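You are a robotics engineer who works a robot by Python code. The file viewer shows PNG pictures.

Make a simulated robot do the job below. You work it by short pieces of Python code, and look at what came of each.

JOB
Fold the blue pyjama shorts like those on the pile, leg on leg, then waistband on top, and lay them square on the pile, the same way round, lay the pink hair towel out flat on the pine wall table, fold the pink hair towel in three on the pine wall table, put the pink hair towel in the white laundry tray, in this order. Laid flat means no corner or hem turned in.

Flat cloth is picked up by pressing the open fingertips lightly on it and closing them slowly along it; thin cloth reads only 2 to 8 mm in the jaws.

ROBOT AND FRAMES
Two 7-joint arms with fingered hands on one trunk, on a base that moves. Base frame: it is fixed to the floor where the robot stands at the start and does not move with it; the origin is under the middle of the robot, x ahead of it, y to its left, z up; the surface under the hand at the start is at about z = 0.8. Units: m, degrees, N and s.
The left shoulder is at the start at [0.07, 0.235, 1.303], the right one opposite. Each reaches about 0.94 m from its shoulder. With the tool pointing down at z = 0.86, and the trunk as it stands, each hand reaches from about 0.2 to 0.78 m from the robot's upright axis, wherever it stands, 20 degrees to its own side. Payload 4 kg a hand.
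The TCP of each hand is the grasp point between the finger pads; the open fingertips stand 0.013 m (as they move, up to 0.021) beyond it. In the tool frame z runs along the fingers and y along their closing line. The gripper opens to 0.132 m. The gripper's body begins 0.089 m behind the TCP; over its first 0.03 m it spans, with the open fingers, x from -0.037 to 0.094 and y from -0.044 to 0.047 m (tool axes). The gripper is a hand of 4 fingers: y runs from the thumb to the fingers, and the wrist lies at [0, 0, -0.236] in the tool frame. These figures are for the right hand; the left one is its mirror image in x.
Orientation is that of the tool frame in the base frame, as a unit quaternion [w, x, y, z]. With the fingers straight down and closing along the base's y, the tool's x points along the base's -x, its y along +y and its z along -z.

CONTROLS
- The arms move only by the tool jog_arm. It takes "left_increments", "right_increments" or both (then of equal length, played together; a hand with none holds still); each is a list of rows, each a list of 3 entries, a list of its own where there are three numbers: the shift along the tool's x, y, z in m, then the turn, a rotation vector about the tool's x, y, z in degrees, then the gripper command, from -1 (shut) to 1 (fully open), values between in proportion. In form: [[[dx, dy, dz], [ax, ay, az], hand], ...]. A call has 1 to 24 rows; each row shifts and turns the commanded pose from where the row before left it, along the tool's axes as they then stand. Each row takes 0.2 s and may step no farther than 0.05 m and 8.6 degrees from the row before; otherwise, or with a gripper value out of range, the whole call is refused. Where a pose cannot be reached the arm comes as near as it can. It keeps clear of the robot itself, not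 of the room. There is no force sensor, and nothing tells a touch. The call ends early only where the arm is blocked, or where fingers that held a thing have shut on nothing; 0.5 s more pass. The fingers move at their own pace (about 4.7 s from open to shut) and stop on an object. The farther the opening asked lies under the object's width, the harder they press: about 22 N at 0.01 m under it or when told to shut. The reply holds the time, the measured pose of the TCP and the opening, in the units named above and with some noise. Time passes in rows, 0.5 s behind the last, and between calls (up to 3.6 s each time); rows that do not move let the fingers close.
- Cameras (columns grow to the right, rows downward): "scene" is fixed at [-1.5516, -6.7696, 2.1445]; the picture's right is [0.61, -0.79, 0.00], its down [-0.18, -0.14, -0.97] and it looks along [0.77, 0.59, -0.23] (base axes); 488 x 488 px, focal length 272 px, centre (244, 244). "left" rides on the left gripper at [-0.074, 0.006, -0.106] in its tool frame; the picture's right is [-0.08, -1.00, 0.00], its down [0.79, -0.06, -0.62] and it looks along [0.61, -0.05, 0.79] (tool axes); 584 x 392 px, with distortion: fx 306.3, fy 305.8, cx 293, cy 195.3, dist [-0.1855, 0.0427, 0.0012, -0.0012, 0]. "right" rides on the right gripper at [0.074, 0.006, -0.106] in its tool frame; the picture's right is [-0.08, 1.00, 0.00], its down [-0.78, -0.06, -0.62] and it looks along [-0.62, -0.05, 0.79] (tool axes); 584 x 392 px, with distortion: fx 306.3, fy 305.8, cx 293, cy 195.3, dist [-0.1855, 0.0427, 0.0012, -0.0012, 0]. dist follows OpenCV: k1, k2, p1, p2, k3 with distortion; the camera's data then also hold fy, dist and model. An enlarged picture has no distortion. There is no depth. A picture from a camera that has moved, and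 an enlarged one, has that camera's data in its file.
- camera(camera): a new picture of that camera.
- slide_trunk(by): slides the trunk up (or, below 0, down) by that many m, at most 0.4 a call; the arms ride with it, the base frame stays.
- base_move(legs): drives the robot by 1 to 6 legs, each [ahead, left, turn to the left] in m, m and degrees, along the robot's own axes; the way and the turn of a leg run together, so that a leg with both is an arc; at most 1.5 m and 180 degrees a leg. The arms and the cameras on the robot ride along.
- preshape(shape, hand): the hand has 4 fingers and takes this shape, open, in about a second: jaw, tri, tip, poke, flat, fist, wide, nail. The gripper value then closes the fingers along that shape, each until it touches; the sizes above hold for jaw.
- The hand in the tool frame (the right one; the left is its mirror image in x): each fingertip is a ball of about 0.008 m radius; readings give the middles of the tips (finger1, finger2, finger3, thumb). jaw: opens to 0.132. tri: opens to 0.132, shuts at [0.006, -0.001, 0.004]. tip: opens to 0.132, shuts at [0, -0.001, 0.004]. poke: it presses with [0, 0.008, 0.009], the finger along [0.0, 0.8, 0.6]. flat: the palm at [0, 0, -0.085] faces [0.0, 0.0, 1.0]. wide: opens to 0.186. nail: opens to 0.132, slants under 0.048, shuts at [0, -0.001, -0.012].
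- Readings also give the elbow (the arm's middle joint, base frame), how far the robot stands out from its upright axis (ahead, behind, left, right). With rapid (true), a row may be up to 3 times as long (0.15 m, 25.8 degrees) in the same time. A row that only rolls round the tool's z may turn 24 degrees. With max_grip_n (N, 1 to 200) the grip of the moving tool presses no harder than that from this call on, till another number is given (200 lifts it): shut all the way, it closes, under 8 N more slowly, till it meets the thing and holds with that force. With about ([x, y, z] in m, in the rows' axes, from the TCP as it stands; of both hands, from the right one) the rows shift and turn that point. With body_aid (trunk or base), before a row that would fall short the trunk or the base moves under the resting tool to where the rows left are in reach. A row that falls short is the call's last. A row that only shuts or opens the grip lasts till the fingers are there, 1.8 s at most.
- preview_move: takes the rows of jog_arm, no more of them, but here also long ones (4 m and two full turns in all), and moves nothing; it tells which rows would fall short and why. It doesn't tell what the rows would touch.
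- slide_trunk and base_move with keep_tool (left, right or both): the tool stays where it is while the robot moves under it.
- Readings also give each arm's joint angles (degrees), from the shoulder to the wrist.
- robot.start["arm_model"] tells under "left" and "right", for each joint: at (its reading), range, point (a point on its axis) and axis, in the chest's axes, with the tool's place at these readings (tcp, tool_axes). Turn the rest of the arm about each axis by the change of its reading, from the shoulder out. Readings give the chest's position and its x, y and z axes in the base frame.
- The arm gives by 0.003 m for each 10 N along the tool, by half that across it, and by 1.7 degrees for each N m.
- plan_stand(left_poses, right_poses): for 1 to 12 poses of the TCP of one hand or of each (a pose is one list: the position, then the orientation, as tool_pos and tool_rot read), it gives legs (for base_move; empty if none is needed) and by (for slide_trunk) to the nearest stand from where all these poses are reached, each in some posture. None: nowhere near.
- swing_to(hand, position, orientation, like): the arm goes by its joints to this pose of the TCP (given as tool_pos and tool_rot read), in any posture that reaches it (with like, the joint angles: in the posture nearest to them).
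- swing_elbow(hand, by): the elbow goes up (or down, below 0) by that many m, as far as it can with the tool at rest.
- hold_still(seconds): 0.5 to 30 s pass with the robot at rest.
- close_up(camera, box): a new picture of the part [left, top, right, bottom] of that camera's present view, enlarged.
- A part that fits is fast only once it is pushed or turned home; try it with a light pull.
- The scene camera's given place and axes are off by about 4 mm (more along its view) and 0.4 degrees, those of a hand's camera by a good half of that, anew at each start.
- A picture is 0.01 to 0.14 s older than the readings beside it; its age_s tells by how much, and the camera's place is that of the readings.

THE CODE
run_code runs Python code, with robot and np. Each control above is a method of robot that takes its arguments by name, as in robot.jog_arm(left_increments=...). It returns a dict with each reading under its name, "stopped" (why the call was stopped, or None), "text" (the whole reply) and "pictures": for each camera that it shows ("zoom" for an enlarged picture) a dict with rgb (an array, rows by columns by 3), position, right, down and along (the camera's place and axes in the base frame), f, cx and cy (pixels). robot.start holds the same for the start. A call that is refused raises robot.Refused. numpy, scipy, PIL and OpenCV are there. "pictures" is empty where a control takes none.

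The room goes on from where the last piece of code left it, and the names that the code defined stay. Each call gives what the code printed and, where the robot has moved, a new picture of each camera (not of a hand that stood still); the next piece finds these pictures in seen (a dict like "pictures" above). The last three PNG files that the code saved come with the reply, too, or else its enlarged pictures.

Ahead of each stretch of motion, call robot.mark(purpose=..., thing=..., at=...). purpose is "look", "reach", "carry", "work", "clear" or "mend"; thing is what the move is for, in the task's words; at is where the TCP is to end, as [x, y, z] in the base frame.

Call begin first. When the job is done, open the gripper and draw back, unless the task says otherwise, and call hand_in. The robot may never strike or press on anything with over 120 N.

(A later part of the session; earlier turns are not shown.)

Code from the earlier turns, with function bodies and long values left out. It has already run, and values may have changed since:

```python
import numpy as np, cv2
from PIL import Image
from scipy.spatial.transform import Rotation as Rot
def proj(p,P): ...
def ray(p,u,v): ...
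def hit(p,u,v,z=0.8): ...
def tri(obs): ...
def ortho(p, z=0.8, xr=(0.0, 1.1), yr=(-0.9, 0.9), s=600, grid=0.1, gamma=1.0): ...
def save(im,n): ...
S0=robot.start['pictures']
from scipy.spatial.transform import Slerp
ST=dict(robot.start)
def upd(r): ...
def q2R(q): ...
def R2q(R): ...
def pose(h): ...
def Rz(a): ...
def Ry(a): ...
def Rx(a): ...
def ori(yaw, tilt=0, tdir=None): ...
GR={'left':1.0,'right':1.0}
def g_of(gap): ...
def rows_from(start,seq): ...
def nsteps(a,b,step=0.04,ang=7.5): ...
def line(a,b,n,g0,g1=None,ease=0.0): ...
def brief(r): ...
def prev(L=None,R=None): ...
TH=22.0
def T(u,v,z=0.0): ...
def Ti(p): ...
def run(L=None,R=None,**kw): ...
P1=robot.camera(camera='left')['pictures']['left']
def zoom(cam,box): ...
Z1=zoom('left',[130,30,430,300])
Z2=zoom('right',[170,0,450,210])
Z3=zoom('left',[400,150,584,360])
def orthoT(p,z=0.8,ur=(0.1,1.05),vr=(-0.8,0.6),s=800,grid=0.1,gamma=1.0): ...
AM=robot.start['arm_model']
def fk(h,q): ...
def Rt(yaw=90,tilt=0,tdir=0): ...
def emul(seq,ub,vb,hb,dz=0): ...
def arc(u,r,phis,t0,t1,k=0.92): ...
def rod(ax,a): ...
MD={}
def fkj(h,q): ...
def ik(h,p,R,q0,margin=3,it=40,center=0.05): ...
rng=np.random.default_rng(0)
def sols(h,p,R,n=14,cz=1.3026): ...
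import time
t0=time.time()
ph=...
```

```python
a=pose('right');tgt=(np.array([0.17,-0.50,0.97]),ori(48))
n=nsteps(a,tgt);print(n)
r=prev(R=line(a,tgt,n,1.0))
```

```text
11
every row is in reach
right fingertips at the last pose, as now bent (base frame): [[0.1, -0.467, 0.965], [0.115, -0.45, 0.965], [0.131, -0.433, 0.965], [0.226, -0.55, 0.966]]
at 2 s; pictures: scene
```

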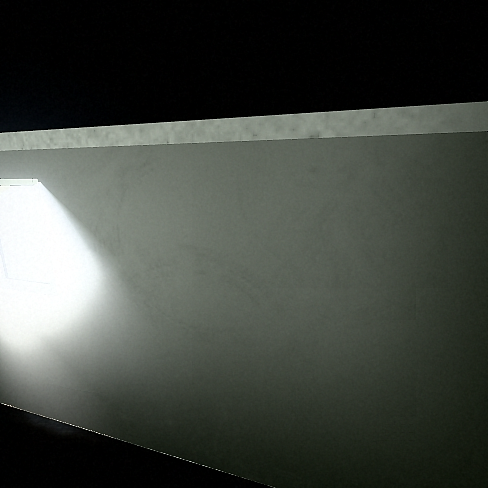

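```python
robot.mark(purpose='look',thing='room under the pine wall table, and the pink hair towel',at=[0.17,-0.5,0.97])
r=run(R=line(a,tgt,12,1.0,ease=0.3))
P2=robot.camera(camera='right')['pictures']['right']
def big(p,n,rot=0,k=2,gamma=1.0):
    im=p['rgb']
    if gamma!=1: im=(255*(im/255.)**gamma).astype(np.uint8)
    im=Image.fromarray(im).resize((im.shape[1]*k,im.shape[0]*k),Image.LANCZOS)
    if rot: im=im.rotate(rot,expand=True)
    im.save(n)
big(P2,'a.png',180,gamma=0.7)
```

```text
t 5.0 stopped None
  left [0.4447, 0.233, 1.3197] [0.352, -0.179, 0.916, 0.07] gap 0.1319 q [166.2, 37.4, -114.4, 137.5, -83.7, 19.5, -70.7] elb [0.1527, 0.4242, 1.584]
  right [0.1711, -0.5004, 0.9697] [0.001, -0.406, 0.914, -0.002] gap 0.1319 q [32.9, 131.2, -71.9, 140.2, -45.2, 1.0, -32.2] elb [-0.0339, -0.5158, 1.4811]
  base [0.0004, 0.0002, -0.1] chest [0.0013, -0.0014, 1.3019]
at 5 s; pictures: scene, right, a.png
```

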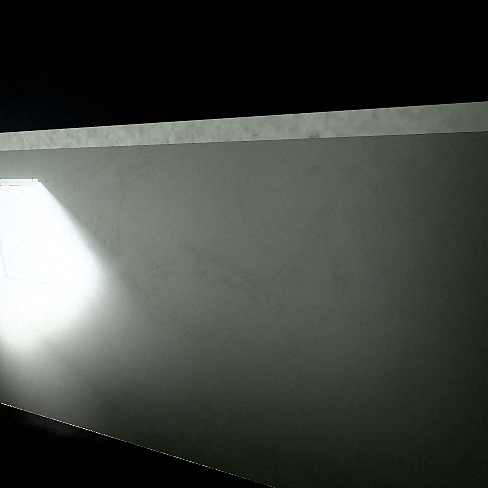

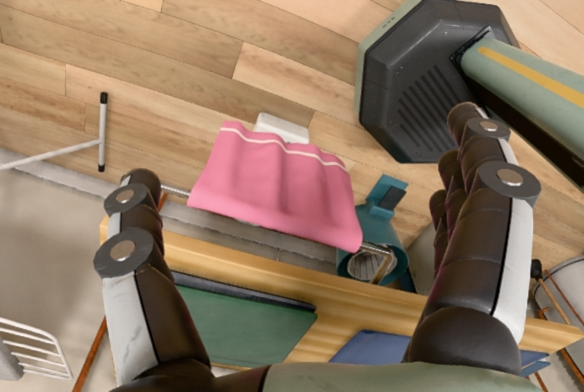

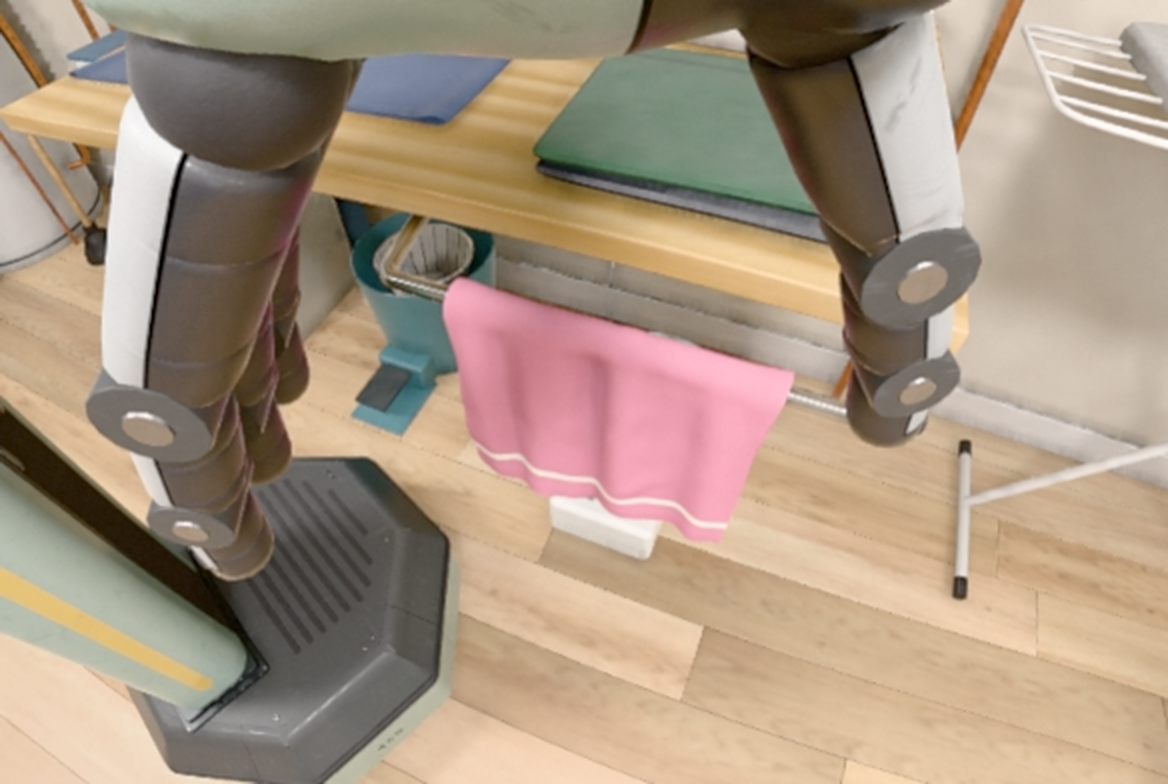

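```python
save(orthoT(P2,z=0.0,ur=(-0.4,1.1),vr=(-1.0,1.0),s=550,gamma=0.7),'a.png')
save(orthoT(P2,z=0.2,ur=(-0.4,1.1),vr=(-1.0,1.0),s=550,gamma=0.7),'b.png')
Z4=zoom('right',[170,100,420,300]); big(Z4,'c.png',180,gamma=0.8)
```

```text
at 5 s; pictures: a.png, b.png, c.png
```

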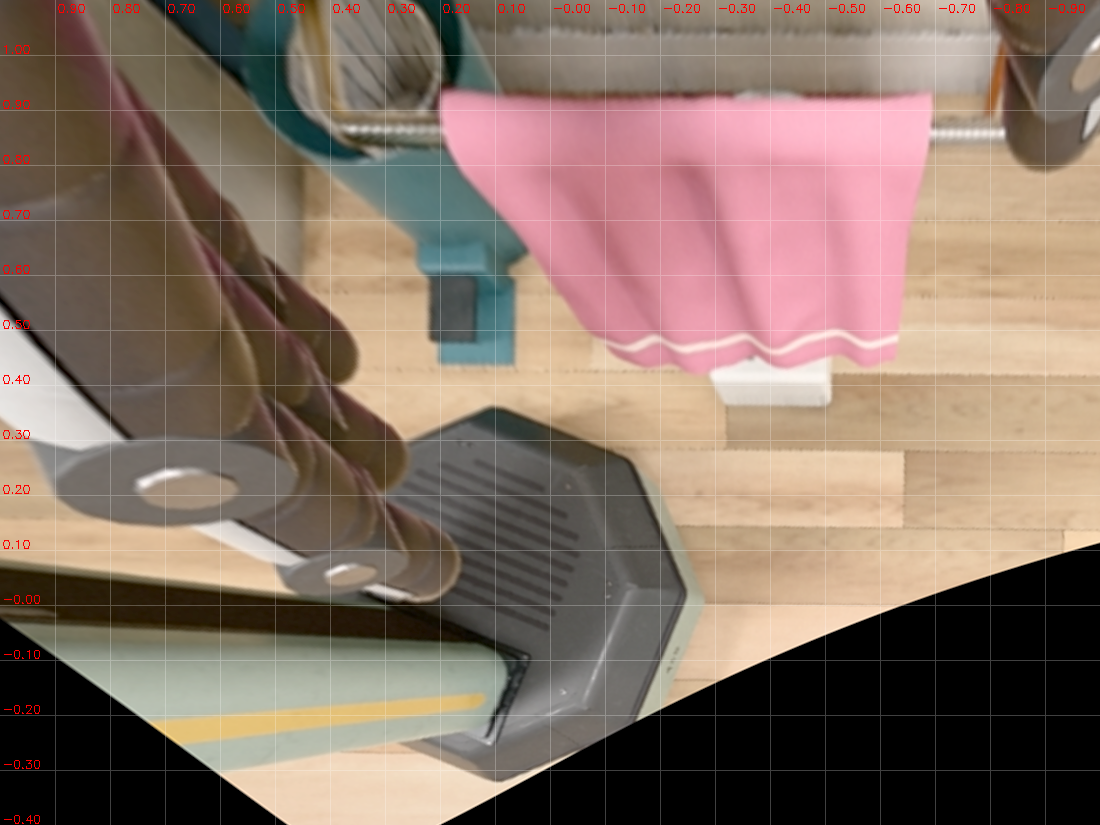

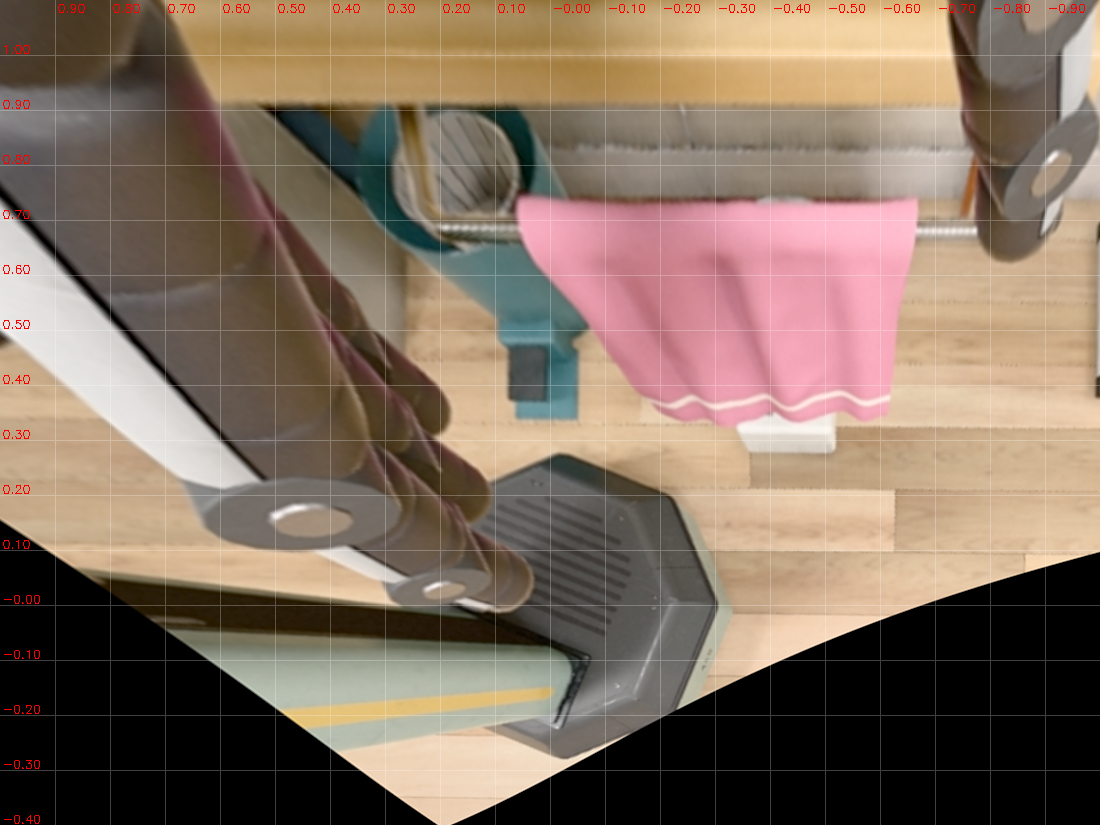

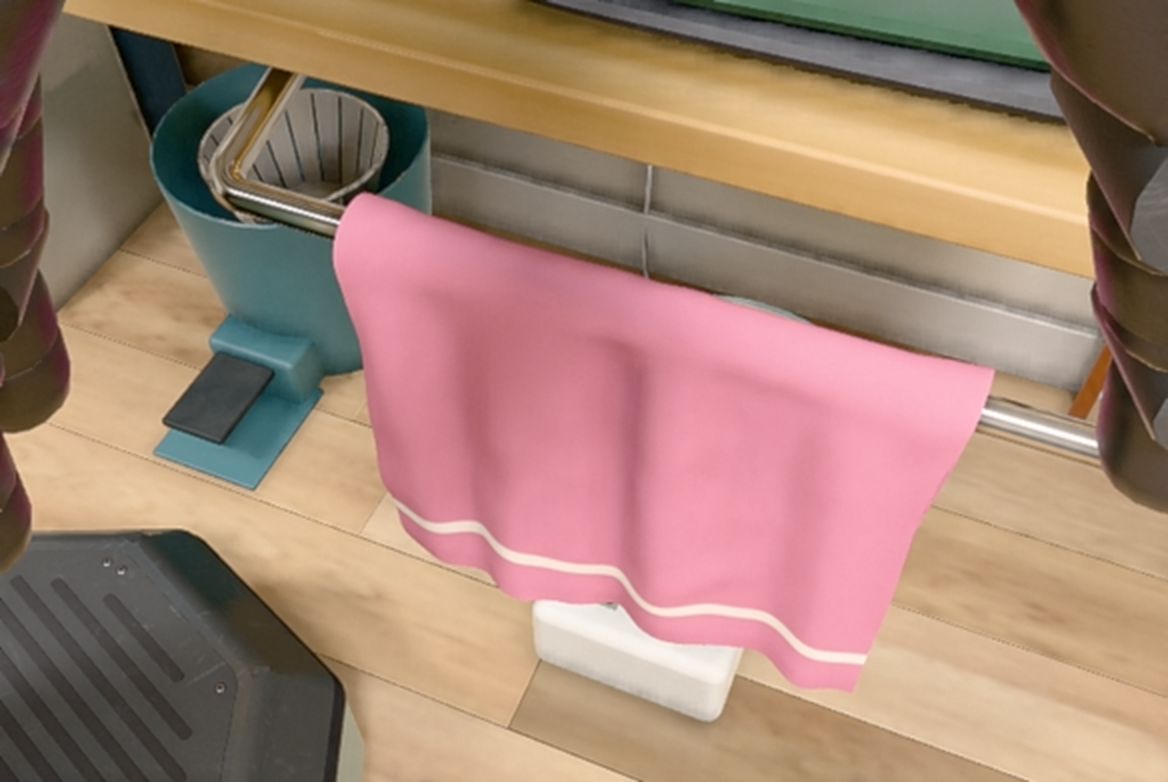

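```python
def planeU(p,u,vr=(-0.75,-0.15),zr=(0.4,0.9),s=1500,gamma=0.8,grid=0.05):
    W=int((vr[1]-vr[0])*s);H=int((zr[1]-zr[0])*s)
    Z=zr[1]-(np.arange(H)+.5)/s;V=vr[1]-(np.arange(W)+.5)/s
    P=np.stack([np.full((H,W),u),np.repeat(V[None],H,0),np.repeat(Z[:,None],W,1)],-1)@Rz(TH).T
    uv=proj(p,P).astype(np.float32);im=cv2.remap(p['rgb'],uv[...,0],uv[...,1],cv2.INTER_CUBIC)
    im=np.ascontiguousarray((255*(im/255.)**gamma).astype(np.uint8));ov=im.copy()
    for z in np.arange(np.ceil(zr[0]/grid)*grid,zr[1],grid):
        r=int((zr[1]-z)*s);cv2.line(ov,(0,r),(W,r),(255,255,255),1);cv2.putText(im,f'{z:.2f}',(2,r-2),0,0.4,(255,0,0),1)
    for v in np.arange(np.ceil(vr[0]/grid)*grid,vr[1],grid):
        c=int((vr[1]-v)*s);cv2.line(ov,(c,0),(c,H),(255,255,255),1);cv2.putText(im,f'{v:.2f}',(c+2,12),0,0.4,(255,0,0),1)
    return cv2.addWeighted(im,0.75,ov,0.25,0)
Z5=zoom('right',[200,230,400,370]); big(Z5,'c.png',0,gamma=0.9)
save(planeU(Z5,0.26,vr=(-0.6,-0.1),zr=(0.7,0.92),s=2200,grid=0.02),'a.png')
save(planeU(Z4,0.21),'b.png')
print(Ti(P2['position']))
```

```text
[-0.09770296 -0.55415096  1.0763    ]
at 5 s; pictures: c.png, a.png, b.png
```

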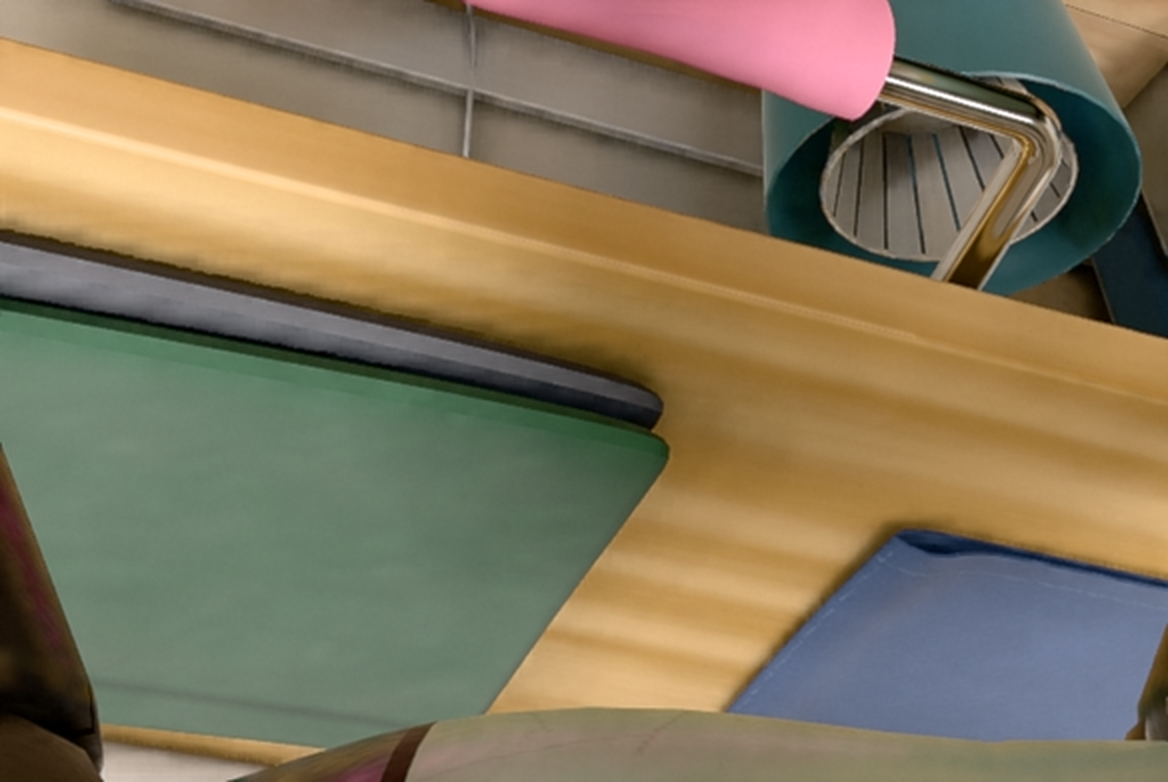

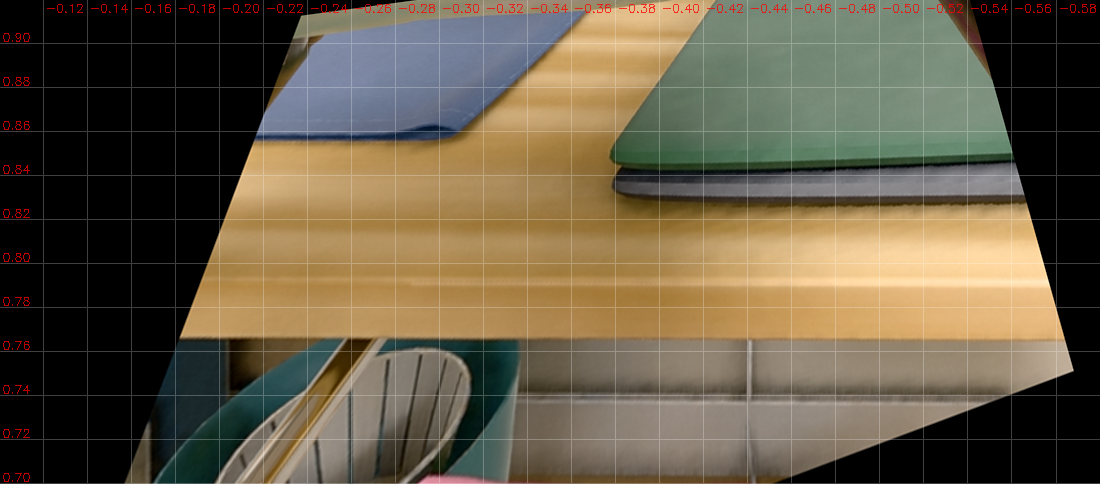

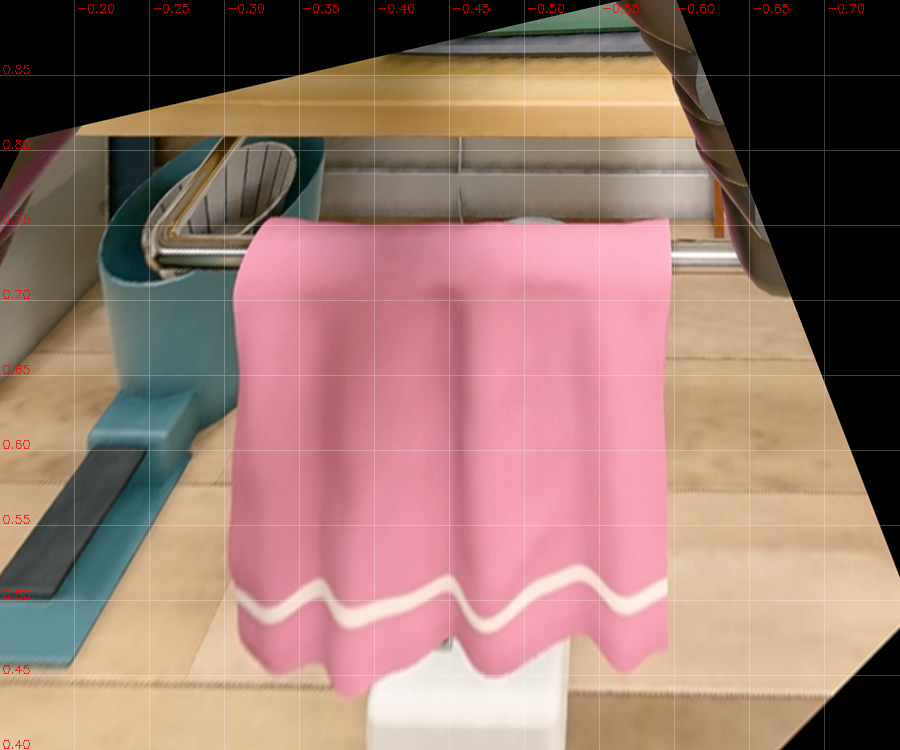

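```python
seeds={'left':[np.radians(x) for x in([100,35,-125,70,-60,25,-40],[130,30,-125,110,-50,30,-30],[70,45,-80,80,-70,10,-40],[90,0,-110,80,-60,30,0])]}
seeds['right']=seeds['left']
def feas(h,p,R,cz):
    best=None
    for s in seeds[h]:
        q,e,P=ik(h,np.asarray(p)-[0.004,0,cz],R,s,it=35,margin=4)
        if e<2e-3: return q,P+[0.004,0,cz]
    return None
t0=time.time()
for cz in(1.30,1.2):
  for h in('left',):
    print(h,cz,'y from 0.7 to -0.3')
    for x in np.arange(0.8,0.14,-0.05):
        print('%.2f'%x,''.join(' #' if feas(h,[x,y,0.815],ori(90),cz) else ' .' for y in np.arange(0.7,-0.31,-0.05)))
print(time.time()-t0)
```

```text
left 1.3 y from 0.7 to -0.3
0.80  . . . . . . . . . . . . . . . . . . . . .
0.75  . . . . . . . . . . . . . . . . . . . . .
0.70  . . . . . . . . # # # . . . . . . . . . .
0.65  . . . . # # # # # # # # # # # . . . . . .
0.60  . . . # # # # # # # # # # # # # . . . . .
0.55  . # # # # # # # # # # # # # # # # . . . .
0.50  # # # # # # # # # # # # # # # # # # . . .
0.45  # # # # # # # # # # # # # # # # # # . . .
0.40  # # # # # # # # # # # # # # # # # # . . .
0.35  # # # # # # # # # # # # # # # # # # . . .
0.30  # # # # # # # # # # # # # # # # # # . . .
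0.25  # # # # # # # # # # # # # # # # # # . . .
0.20  # # # # # # # # . . . # # # # # # . . . .
0.15  # # # # # # # . . . . . # # # # . . . . .
left 1.2 y from 0.7 to -0.3
0.80  . . . . . . . . . . . . . . . . . . . . .
0.75  . . . . . . . . . . . . . . . . . . . . .
0.70  . . . . . . # # # # # # # . . . . . . . .
0.65  . . . . # # # # # # # # # # # . . . . . .
0.60  . . # # # # # # # # # # # # # # . . . . .
0.55  . # # # # # # # # # # # # # # # # . . . .
0.50  # # # # # # # # # # # # # # # # # # . . .
0.45  # # # # # # # # # # # # # # # # # # . . .
0.40  # # # # # # # # # # # # # # # # # # . . .
0.35  # # # # # # # # # # # # # # # # # # . . .
0.30  # # # # # # # # . . . . # # # # # # . . .
0.25  # # # # # # . . . . . . . # # # # . . . .
0.20  # # # # # # . . . . . . . . # # # . . . .
0.15  # # # # # . . . . . . . . . . # . . . . .
9.898251056671143
at 5 s; pictures: none, as the robot has not moved
```

```python
Z6=zoom('left',[300,0,584,170]); big(Z6,'a.png')
Z7=zoom('left',[0,0,250,200]); big(Z7,'b.png')
im=Image.fromarray(S0['right']['rgb'][280:392,430:584]).resize((154*6,112*6),Image.LANCZOS);im.save('c.png')
def uz(p,u,v):
    c=Ti(p['position']);d=Ti(ray(p,u,v));return c,d
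for p,pts in((P1,[(450,2),(520,15),(583,28)]),(S0['right'],[(521,362),(583,345)])):
    for u,v in pts:
        c,d=uz(p,u,v);print(np.round(c,3),'dz/du',round(d[2]/d[0],3),'dv/du',round(d[1]/d[0],3))
```

```text
[0.482 0.055 1.449] dz/du -1.094 dv/du -0.709
[0.482 0.055 1.449] dz/du -1.072 dv/du -1.072
[0.482 0.055 1.449] dz/du -1.068 dv/du -1.436
[ 0.255 -0.428  1.269] dz/du -0.274 dv/du 0.207
[ 0.255 -0.428  1.269] dz/du -0.274 dv/du 0.374
at 5 s; pictures: a.png, b.png, c.png
```

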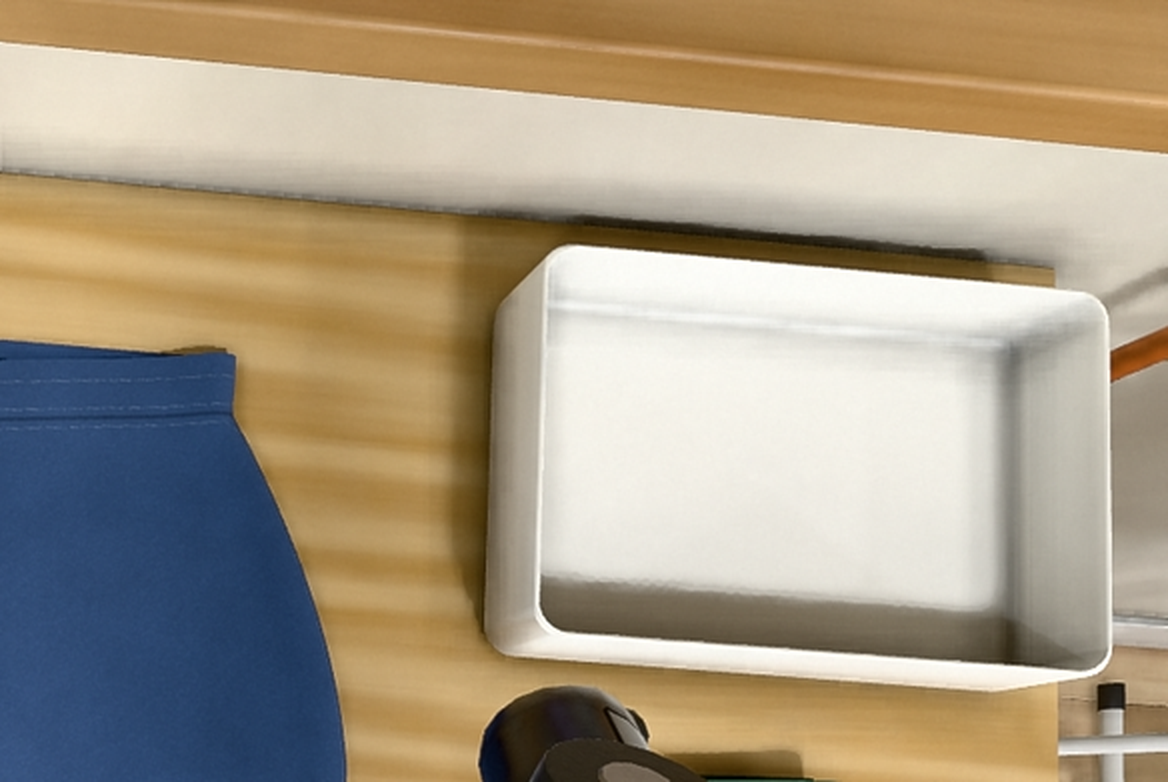

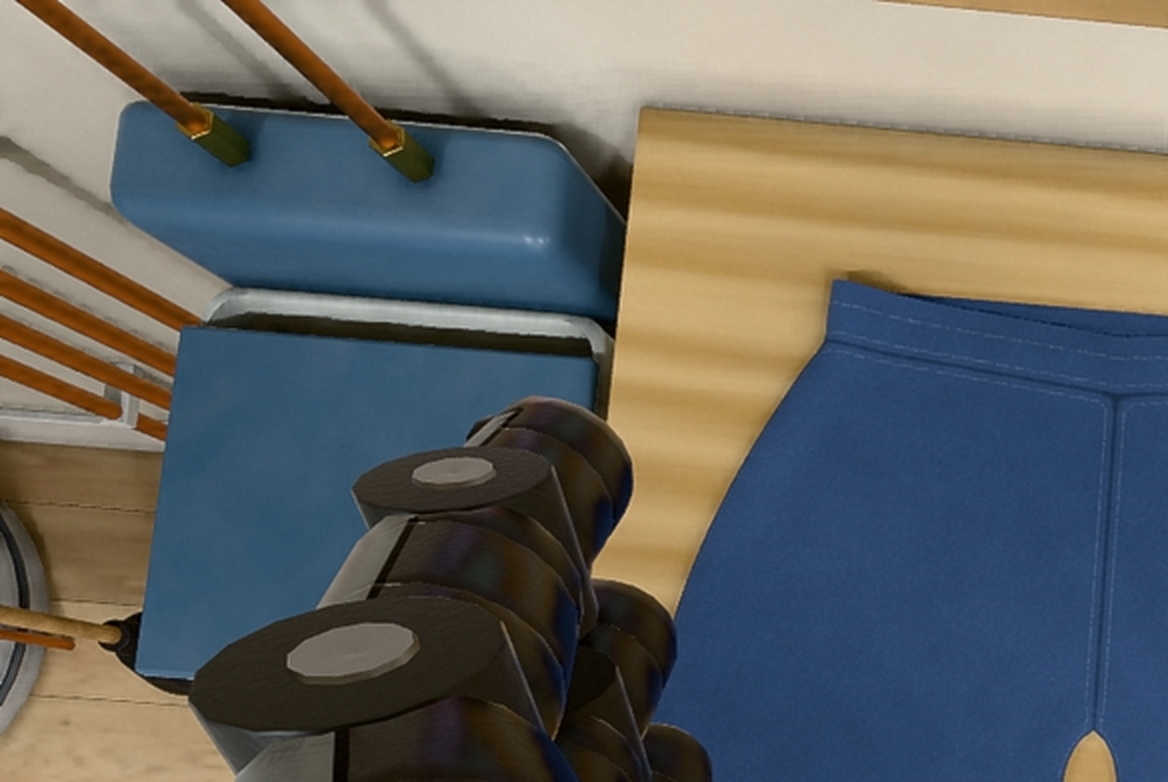

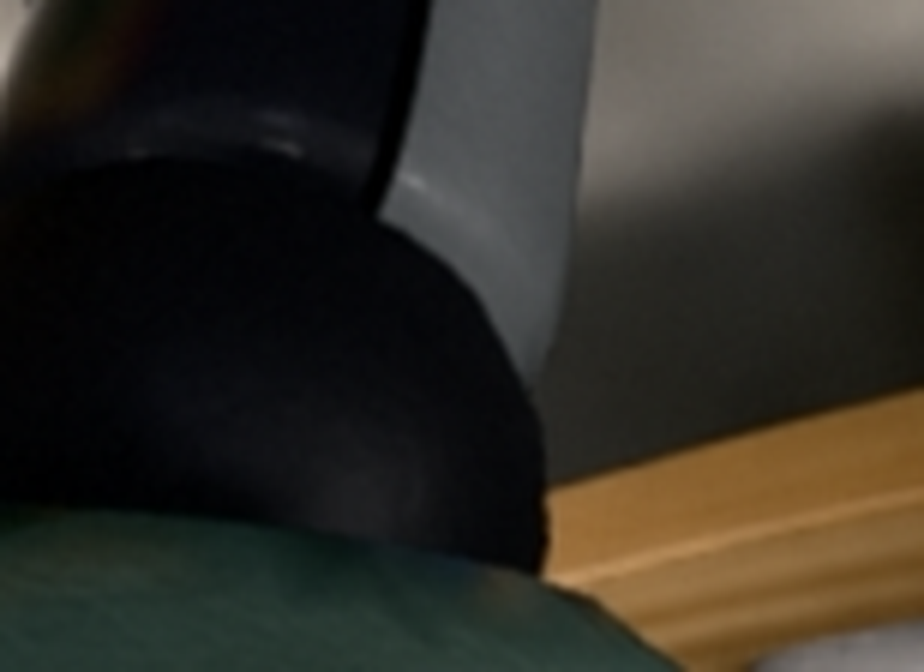

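```python
def Ru(a): return Rx(a)   # table axes: +a carries the top of a thing to the right (-v)
def to_rob(p,R,B): return Rz(-B[2])@(np.asarray(p)-[B[0],B[1],0]),Rz(-B[2])@R
def from_rob(p,R,B): return Rz(B[2])@np.asarray(p)+[B[0],B[1],0],Rz(B[2])@R
def check(h,items,cz,q=None):
    for p,R,B in items:
        pr,Rr=to_rob(p,R,B)
        if q is None:
            f=feas(h,pr,Rr,cz)
            if f is None: print(h,'no start',np.round(pr,2));continue
            q=f[0]
        q,e,P=ik(h,pr-[0.004,0,cz],Rr,q,it=40,margin=3)
        Pt=np.array([from_rob(x+[0.004,0,cz],np.eye(3),B)[0] for x in P])
        print(h,np.round(p,2),'err %.3f'%e,np.round(np.degrees(q)),'elb',np.round(Pt[3],2),'wr',np.round(Pt[5],2))
B1=(0.08,0.40,-30);B2=(0.08,0.0,-22)
RF=ori(0,40);RN=ori(0)
Lk=[((0.825,0.24,0.812),RF,B1),((0.825,0.21,0.91),Ru(10)@RF,B1),((0.825,-0.075,0.91),Rz(8)@Ru(10)@RF,B2),((0.825,-0.11,0.835),Ru(35)@RF,B2)]
Rk=[((0.39,0.355,0.812),RN,B1),((0.39,0.245,1.03),Ru(20)@RN,B1),((0.39,-0.11,1.03),Rz(8)@Ru(20)@RN,B2),((0.39,-0.225,0.835),Ru(50)@RN,B2)]
for cz in(1.3,1.22):
    print(cz);check('left',Lk,cz);check('right',Rk,cz)
```

```text
1.3
left [0.82 0.24 0.81] err 0.000 [  86.   11. -137.   65.  -45.  -25.  -88.] elb [0.58 0.44 1.26] wr [0.67 0.24 0.99]
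left [0.82 0.21 0.91] err 0.000 [  93.    4. -131.   60.  -64.  -18.  -92.] elb [0.56 0.4  1.3 ] wr [0.67 0.18 1.09]
left [ 0.82 -0.08  0.91] err 0.000 [  94.    7. -129.   67.  -66.  -22.  -89.] elb [0.56 0.08 1.3 ] wr [ 0.68 -0.13  1.09]
left [ 0.82 -0.11  0.84] err 0.000 [  67.  -12.  -94.   13.  -56.  -57. -153.] elb [ 0.48 -0.02  1.17] wr [ 0.67 -0.21  0.98]
right [0.39 0.36 0.81] err 0.000 [  76.  -12. -112.   97.  -73.  -15.   79.] elb [0.35 0.09 1.21] wr [0.39 0.35 1.05]
right [0.39 0.24 1.03] err 0.000 [ 94.  26. -89. 124. -71.  11.  71.] elb [ 0.24 -0.11  1.32] wr [0.39 0.16 1.25]
right [ 0.39 -0.11  1.03] err 0.000 [ 95.  27. -90. 128. -70.  11.  74.] elb [ 0.31 -0.48  1.33] wr [ 0.4  -0.19  1.25]
right [ 0.39 -0.22  0.84] err 0.000 [  64.   52. -101.  101.  -42.   25.   24.] elb [ 0.16 -0.56  1.19] wr [ 0.39 -0.41  0.99]
1.22
left [0.82 0.24 0.81] err 0.000 [  98.   12. -139.   76.  -50.  -22.  -82.] elb [0.58 0.45 1.25] wr [0.67 0.24 0.99]
left [0.82 0.21 0.91] err 0.000 [ 104.    5. -134.   68.  -67.  -11.  -89.] elb [0.56 0.4  1.29] wr [0.67 0.18 1.09]
left [ 0.82 -0.08  0.91] err 0.000 [ 105.    8. -131.   75.  -69.  -14.  -86.] elb [0.56 0.09 1.29] wr [ 0.68 -0.13  1.09]
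left [ 0.82 -0.11  0.84] err 0.000 [  84.  -16. -142.   32.  -76.  -10. -113.] elb [ 0.49 -0.04  1.16] wr [ 0.67 -0.21  0.98]
right [0.39 0.36 0.81] err 0.000 [  89.  -13. -107.  106.  -74.   -5.   88.] elb [0.36 0.09 1.21] wr [0.39 0.35 1.05]
right [0.39 0.24 1.03] err 0.000 [104.  26. -85. 125. -72.  23.  76.] elb [ 0.23 -0.1   1.3 ] wr [0.39 0.16 1.25]
right [ 0.39 -0.11  1.03] err 0.000 [105.  28. -85. 129. -70.  23.  79.] elb [ 0.29 -0.48  1.31] wr [ 0.4  -0.19  1.25]
right [ 0.39 -0.22  0.84] err 0.000 [ 72.  57. -98. 112. -46.  26.  32.] elb [ 0.14 -0.57  1.15] wr [ 0.39 -0.41  0.99]
at 5 s; pictures: none, as the robot has not moved
```

```python
def baseT():
    x,y,h=ST['robot x, y, heading'];p=Ti([x,y,0]);return np.array([p[0],p[1],h-TH])
def leg_to(B,A=None):
    if A is None: A=baseT()
    d=(Rz(-A[2])@np.array([B[0]-A[0],B[1]-A[1],0]))[:2];th=np.radians(B[2]-A[2])
    if abs(th)>1e-4:
        V=np.array([[np.sin(th),-(1-np.cos(th))],[1-np.cos(th),np.sin(th)]])/th;d=np.linalg.solve(V,d)
    return [float(d[0]),float(d[1]),float(B[2]-A[2])]
def poseT(h):
    p,R=pose(h);return Ti(p),Rz(-TH)@R
def W(p): return [float(x) for x in Rz(TH)@np.asarray(p,float)]
def toW(seq): return None if seq is None else [(Rz(TH)@np.asarray(p,float),Rz(TH)@R,g) for p,R,g in seq]
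def brief(r):
    print('t',r.get('time_s'),'stopped',r.get('stopped'))
    for h in('left','right'):
        p,R=poseT(h)
        print(' ',h,'uvz',np.round(p,4),'z-axis',np.round(R[:,2],3),'y-axis',np.round(R[:,1],3),'gap',ST[h+'_finger_gap'],'q',ST[h+'_joint angles'],'elb',np.round(Ti(ST[h+'_elbow']),2))
    print('  base',np.round(baseT(),3),'chest z',ST['chest position'][2])
def runT(L=None,R=None,**kw): return run(toW(L),toW(R),**kw)
def prevT(L=None,R=None):
    n=len(L if L is not None else R)
    if n>24:
        idx=np.unique(np.round(np.linspace(0,n-1,24)).astype(int))
        L=None if L is None else [L[i] for i in idx];R=None if R is None else [R[i] for i in idx]
    return prev(toW(L),toW(R))
def tips(h):
    p,R=poseT(h);return np.round(p+np.array(ST[h+'_fingertips'])@R.T,4)
B1=(0.09,0.42,-36)
print(leg_to(B1))
robot.mark(purpose='reach',thing='blue pyjama shorts, left side seam',at=W((0.825,0.25,0.81)))
r=upd(robot.base_move(legs=[leg_to(B1)]));brief(r);print(r['text'][-300:])
```

```text
[-0.12594391442044445, 0.41162508941556697, -13.899999999999999]
t 8.1 stopped None
  left uvz [0.5847 0.3469 1.3196] z-axis [ 0.651 -0.158 -0.742] y-axis [ 0.236  0.972 -0.   ] gap 0.1319 q [166.2, 37.4, -114.4, 137.6, -83.7, 19.5, -70.7] elb [0.46 0.67 1.58]
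  right uvz [-0.0671 -0.089   0.9697] z-axis [-0.001 -0.006 -1.   ] y-axis [-0.209  0.978 -0.006] gap 0.1319 q [32.8, 131.2, -71.8, 140.2, -45.3, 1.0, -32.1] elb [-0.24  0.02  1.48]
  base [  0.085   0.413 -35.9  ] chest z 1.3018
]
right_elbow: [-0.2309, -0.075, 1.4811]
trunk travel left (down, up): [-0.781, 0.159]
robot x, y, heading: [-0.0758, 0.4152, -13.9]
stands out: [0.49, 0.29, 0.5, 0.59]
chest position: [-0.0749, 0.4183, 1.3018]
chest axes: [[0.9713, -0.2379, -0.001], [0.2379, 0.9713, 0.0001], [0.0009, -0.0004, 1.0]]
at 8 s; pictures: scene, right, left
```

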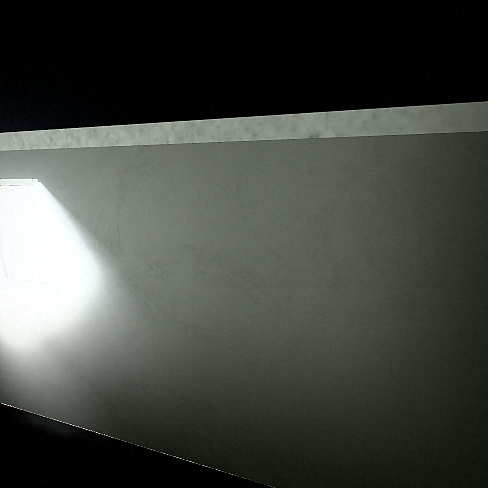

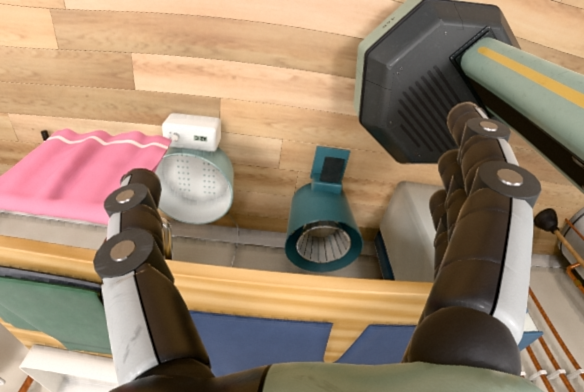

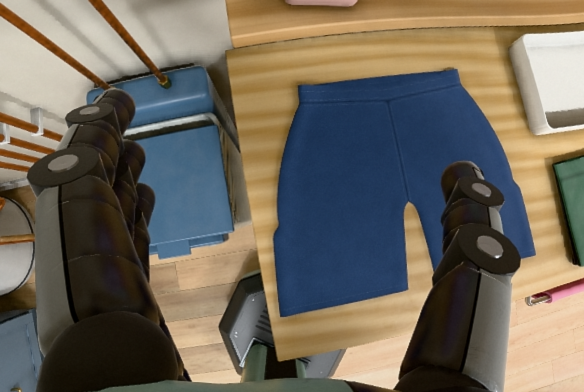

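```python
P3=robot.camera(camera='left')['pictures']['left']
Z8=zoom('left',[230,50,540,340])
save(orthoT(Z8,z=0.805,ur=(0.22,0.97),vr=(-0.3,0.45),s=1400,grid=0.05),'a.png')
big(Z8,'b.png')
for u,v in[(234,47),(400,31),(560,26)]:
    c,d=uz(P3,u,v);t=(1.124-c[2])/d[2];print(np.round(c+t*d,3))
```

```text
[0.768 0.371 1.124]
[0.764 0.169 1.124]
[ 0.765 -0.097  1.124]
at 8 s; pictures: a.png, b.png
```

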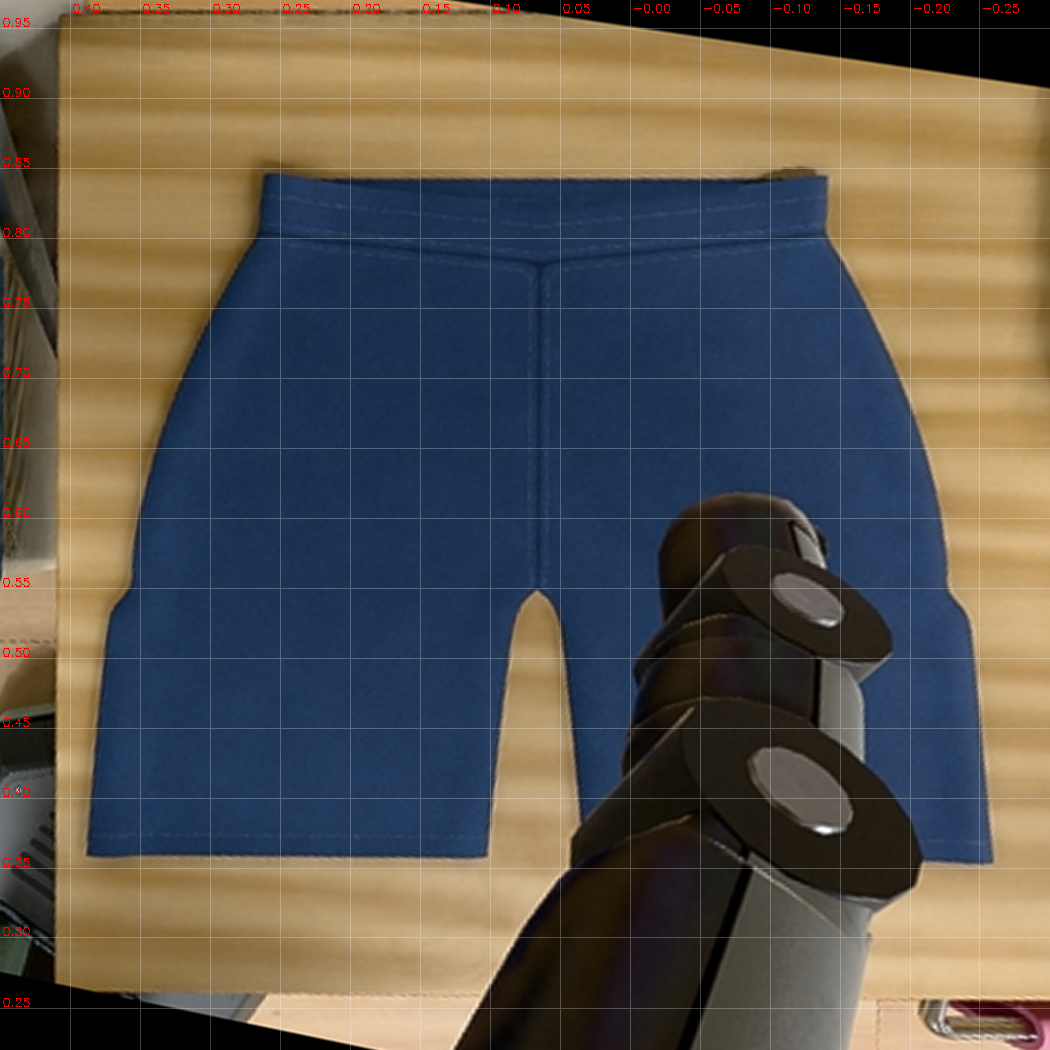

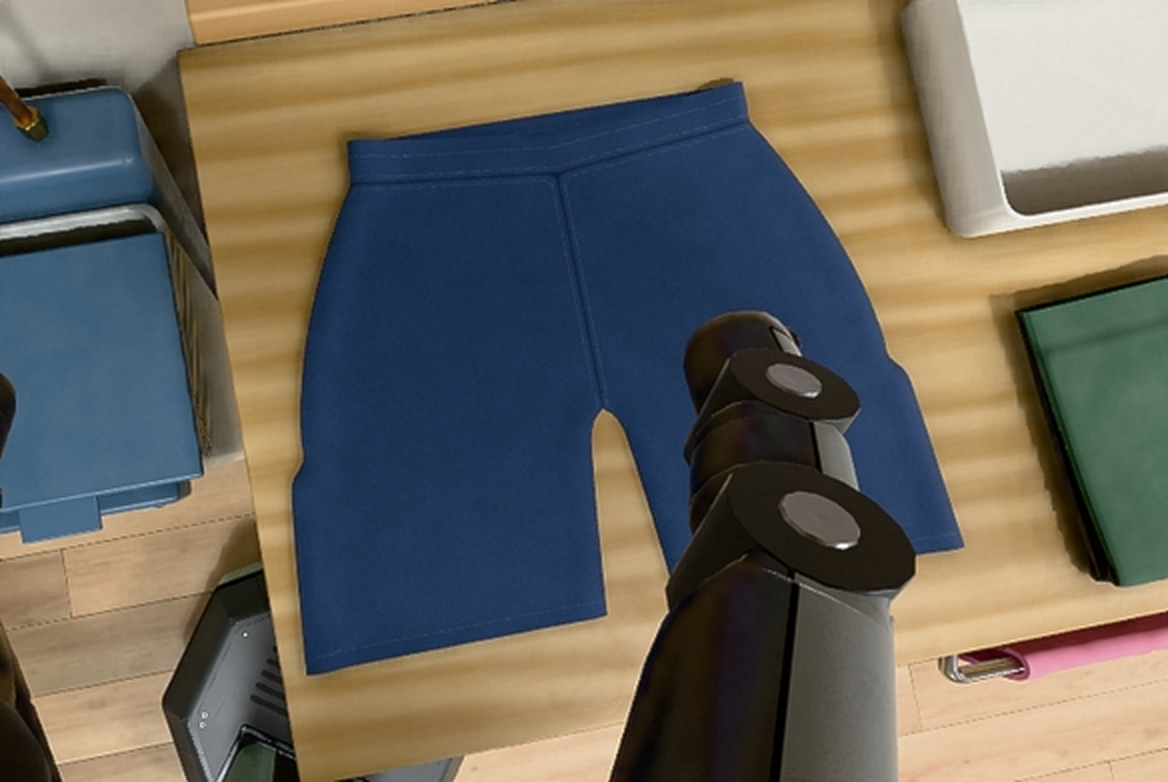

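```python
for u,v in[(0,21),(292,49),(583,76.5)]:
    c,d=uz(Z6,u,v);t=(1.124-c[2])/d[2];print(np.round(c+t*d,3))
from scipy.interpolate import CubicSpline
from scipy.spatial.transform import RotationSpline
def spline(keys,n=None,step=0.04,ang=7.0,ease=0.4):
    # keys: (p,R,g); smooth path through them, evenly paced
    P=np.array([k[0] for k in keys],float);RR=Rot.from_matrix([k[1] for k in keys]);G=[k[2] for k in keys]
    d=[max(np.linalg.norm(P[i+1]-P[i])/step,np.degrees((RR[i].inv()*RR[i+1]).magnitude())/ang,0.3) for i in range(len(P)-1)]
    s=np.r_[0,np.cumsum(d)]
    if n is None: n=int(np.ceil(s[-1]*1.05))
    from scipy.interpolate import PchipInterpolator
    f=PchipInterpolator(s,P);sl=Slerp(s,RR)
    t=np.arange(1,n+1)/n;t=((1-ease)*t+ease*(0.5-0.5*np.cos(np.pi*t)));t=np.clip(t*s[-1],0,s[-1])
    return [(f(x),sl(x).as_matrix(),float(np.interp(x,s,G))) for x in t]
def cur(h): p,R=poseT(h);return (p,R,GR[h])
def both(KL,KR,n=None,**kw):
    if n is None: n=max(len(spline(K,**kw)) for K in(KL,KR) if K is not None)
    while True:
        S=[None if K is None else spline(K,n,**kw) for K in(KL,KR)]
        ok=True
        for K,s in zip((KL,KR),S):
            if s is None: continue
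            for row in rows_from((np.asarray(K[0][0]),K[0][1]),s):
                if np.linalg.norm(row[0])>0.049 or np.linalg.norm(row[1])>8.4: ok=False
        if ok: return S
        n+=1
KL=[cur('left'),((0.66,0.26,1.02),ori(0,40),g_of(0.08))]
KR=[cur('right'),((0.2,-0.05,1.03),ori(12,12),1.0),((0.36,0.12,1.03),ori(10,25),g_of(0.11))]
L,R=both(KL,KR);print(len(L))
r=prevT(L,R)
r=prevT(*both(KL+[((0.825,0.24,0.87),RF,0)],KR+[((0.39,0.355,0.87),RN,0)]))
```

```text
[0.771 0.047 1.124]
[ 0.771 -0.162  1.124]
[ 0.772 -0.382  1.124]
14
right hand would fall short: row 12, 13, 14 (row 12: joint 1, 4 at its end (1 is at the shoulder); short by 0.011 m and 1.0 degrees; another posture of the arm reaches the last pose; with body_aid the robot looks for a place from which the rows are in reach)
left fingertips at the last pose, as now bent (base frame): [[0.505, 0.565, 1.032], [0.489, 0.558, 1.017], [0.472, 0.552, 1.002], [0.544, 0.419, 1.018]]
right fingertips at the last pose, as now bent (base frame): [[0.233, 0.299, 1.017], [0.251, 0.31, 1.027], [0.268, 0.322, 1.037], [0.329, 0.184, 1.028]]
right hand would fall short: row 14, 16, 17, 18, 19, 20, 21, 22, 23 (row 14: joint 1, 4 at its end (1 is at the shoulder); short by 0.01 m and 1.0 degrees; another posture of the arm reaches the last pose; with body_aid the robot looks for a place from which the rows are in reach)
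left fingertips at the last pose, as now bent (base frame): [[0.666, 0.609, 0.882], [0.65, 0.602, 0.867], [0.633, 0.595, 0.852], [0.705, 0.463, 0.868]]
right fingertips at the last pose, as now bent (base frame): [[0.179, 0.536, 0.866], [0.2, 0.544, 0.866], [0.222, 0.553, 0.866], [0.256, 0.406, 0.867]]
at 8 s; pictures: scene
```

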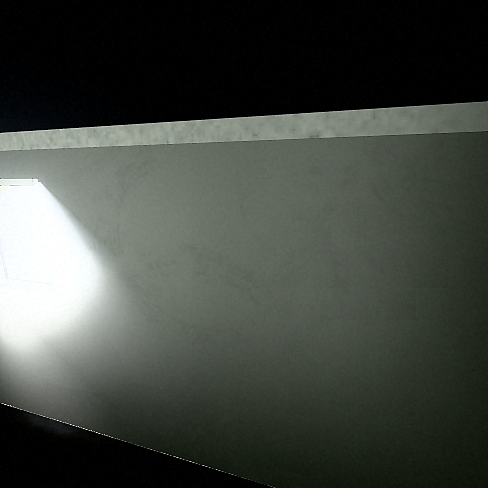

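```python
def ikT(h,p,R,like,B=None,cz=None,center=0.05):
    if B is None: B=baseT()
    if cz is None: cz=ST['chest position'][2]
    pr,Rr=to_rob(p,R,B);q,e,P=ik(h,pr-[0.004,0,cz],Rr,np.radians(like),it=60,center=center)
    return np.round(np.degrees(q),1),round(e,4),np.round(from_rob(P[3]+[0.004,0,cz],np.eye(3),B)[0],2)
pR,RR_=(0.38,0.12,1.06),ori(8,25)
q,e,el=ikT('right',pR,RR_,[90,35,-90,120,-65,0,50]);print(q,e,el)
if e<0.002:
    robot.mark(purpose='reach',thing='blue pyjama shorts, left hem corner',at=W((0.39,0.355,0.81)))
    r=upd(robot.swing_to(hand='right',position=W(pR),orientation=R2q(Rz(TH)@RR_),like=[float(x) for x in q]));brief(r)
    robot.mark(purpose='reach',thing='blue pyjama shorts, left waistband corner',at=W((0.825,0.24,0.81)))
    r=upd(robot.slide_trunk(by=-0.05))
    r=upd(robot.preshape(shape='tip',hand='left'));brief(r);print(ST['left_fingertips'])
    L,_=both([cur('left'),((0.66,0.26,1.0),ori(0,40),g_of(0.08))],None)
    r=runT(L);print(ST['left_fingertips'])
    P4=robot.camera(camera='right')['pictures']['right'];big(P4,'a.png',180,gamma=0.8)
```

```text
[100.1  40.3 -90.  141.  -74.5 -10.9  56.8] 0.0004 [ 0.11 -0.14  1.35]
t 12.7 stopped None
  left uvz [0.585  0.347  1.3195] z-axis [ 0.651 -0.158 -0.742] y-axis [ 0.236  0.972 -0.   ] gap 0.1319 q [166.3, 37.5, -114.1, 137.8, -83.9, 19.7, -70.5] elb [0.46 0.67 1.58]
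  right uvz [0.3796 0.1201 1.0597] z-axis [ 0.417  0.059 -0.907] y-axis [-0.138  0.99   0.001] gap 0.1319 q [101.4, 41.0, -90.8, 142.0, -74.0, -10.8, 57.5] elb [ 0.11 -0.14  1.36]
  base [  0.085   0.413 -35.9  ] chest z 1.3021
t 14.8 stopped None
  left uvz [0.5845 0.3469 1.2698] z-axis [ 0.651 -0.158 -0.742] y-axis [ 0.236  0.972 -0.   ] gap 0.1319 q [166.5, 37.4, -114.2, 137.8, -83.7, 19.8, -70.5] elb [0.46 0.67 1.54]
  right uvz [0.38   0.1201 1.01  ] z-axis [ 0.417  0.057 -0.907] y-axis [-0.138  0.99  -0.001] gap 0.1319 q [101.7, 41.0, -91.2, 141.9, -73.7, -10.7, 57.4] elb [ 0.11 -0.14  1.31]
  base [  0.085   0.413 -35.9  ] chest z 1.252
[[-0.0233, 0.1023, -0.0109], [-0.0002, 0.0743, 0.0053], [0.0228, 0.1023, -0.0114], [0.0, -0.0755, 0.0025]]
t 17.6 stopped None
  left uvz [0.6601 0.2605 1.0009] z-axis [ 0.645 -0.    -0.764] y-axis [-0.001  1.    -0.001] gap 0.0798 q [127.6, 11.4, -136.1, 121.5, -70.2, -13.6, -43.3] elb [0.54 0.44 1.45]
  right uvz [0.3797 0.1197 1.0099] z-axis [ 0.419  0.06  -0.906] y-axis [-0.138  0.99   0.002] gap 0.1319 q [101.7, 41.0, -91.2, 142.1, -73.7, -10.8, 57.6] elb [ 0.11 -0.14  1.31]
  base [  0.085   0.413 -35.9  ] chest z 1.252
[[-0.0235, 0.1023, -0.0116], [-0.0004, 0.0476, 0.0054], [0.0228, 0.103, -0.0113], [0.0005, -0.0487, 0.0037]]
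at 18 s; pictures: scene, right, left, a.png
```

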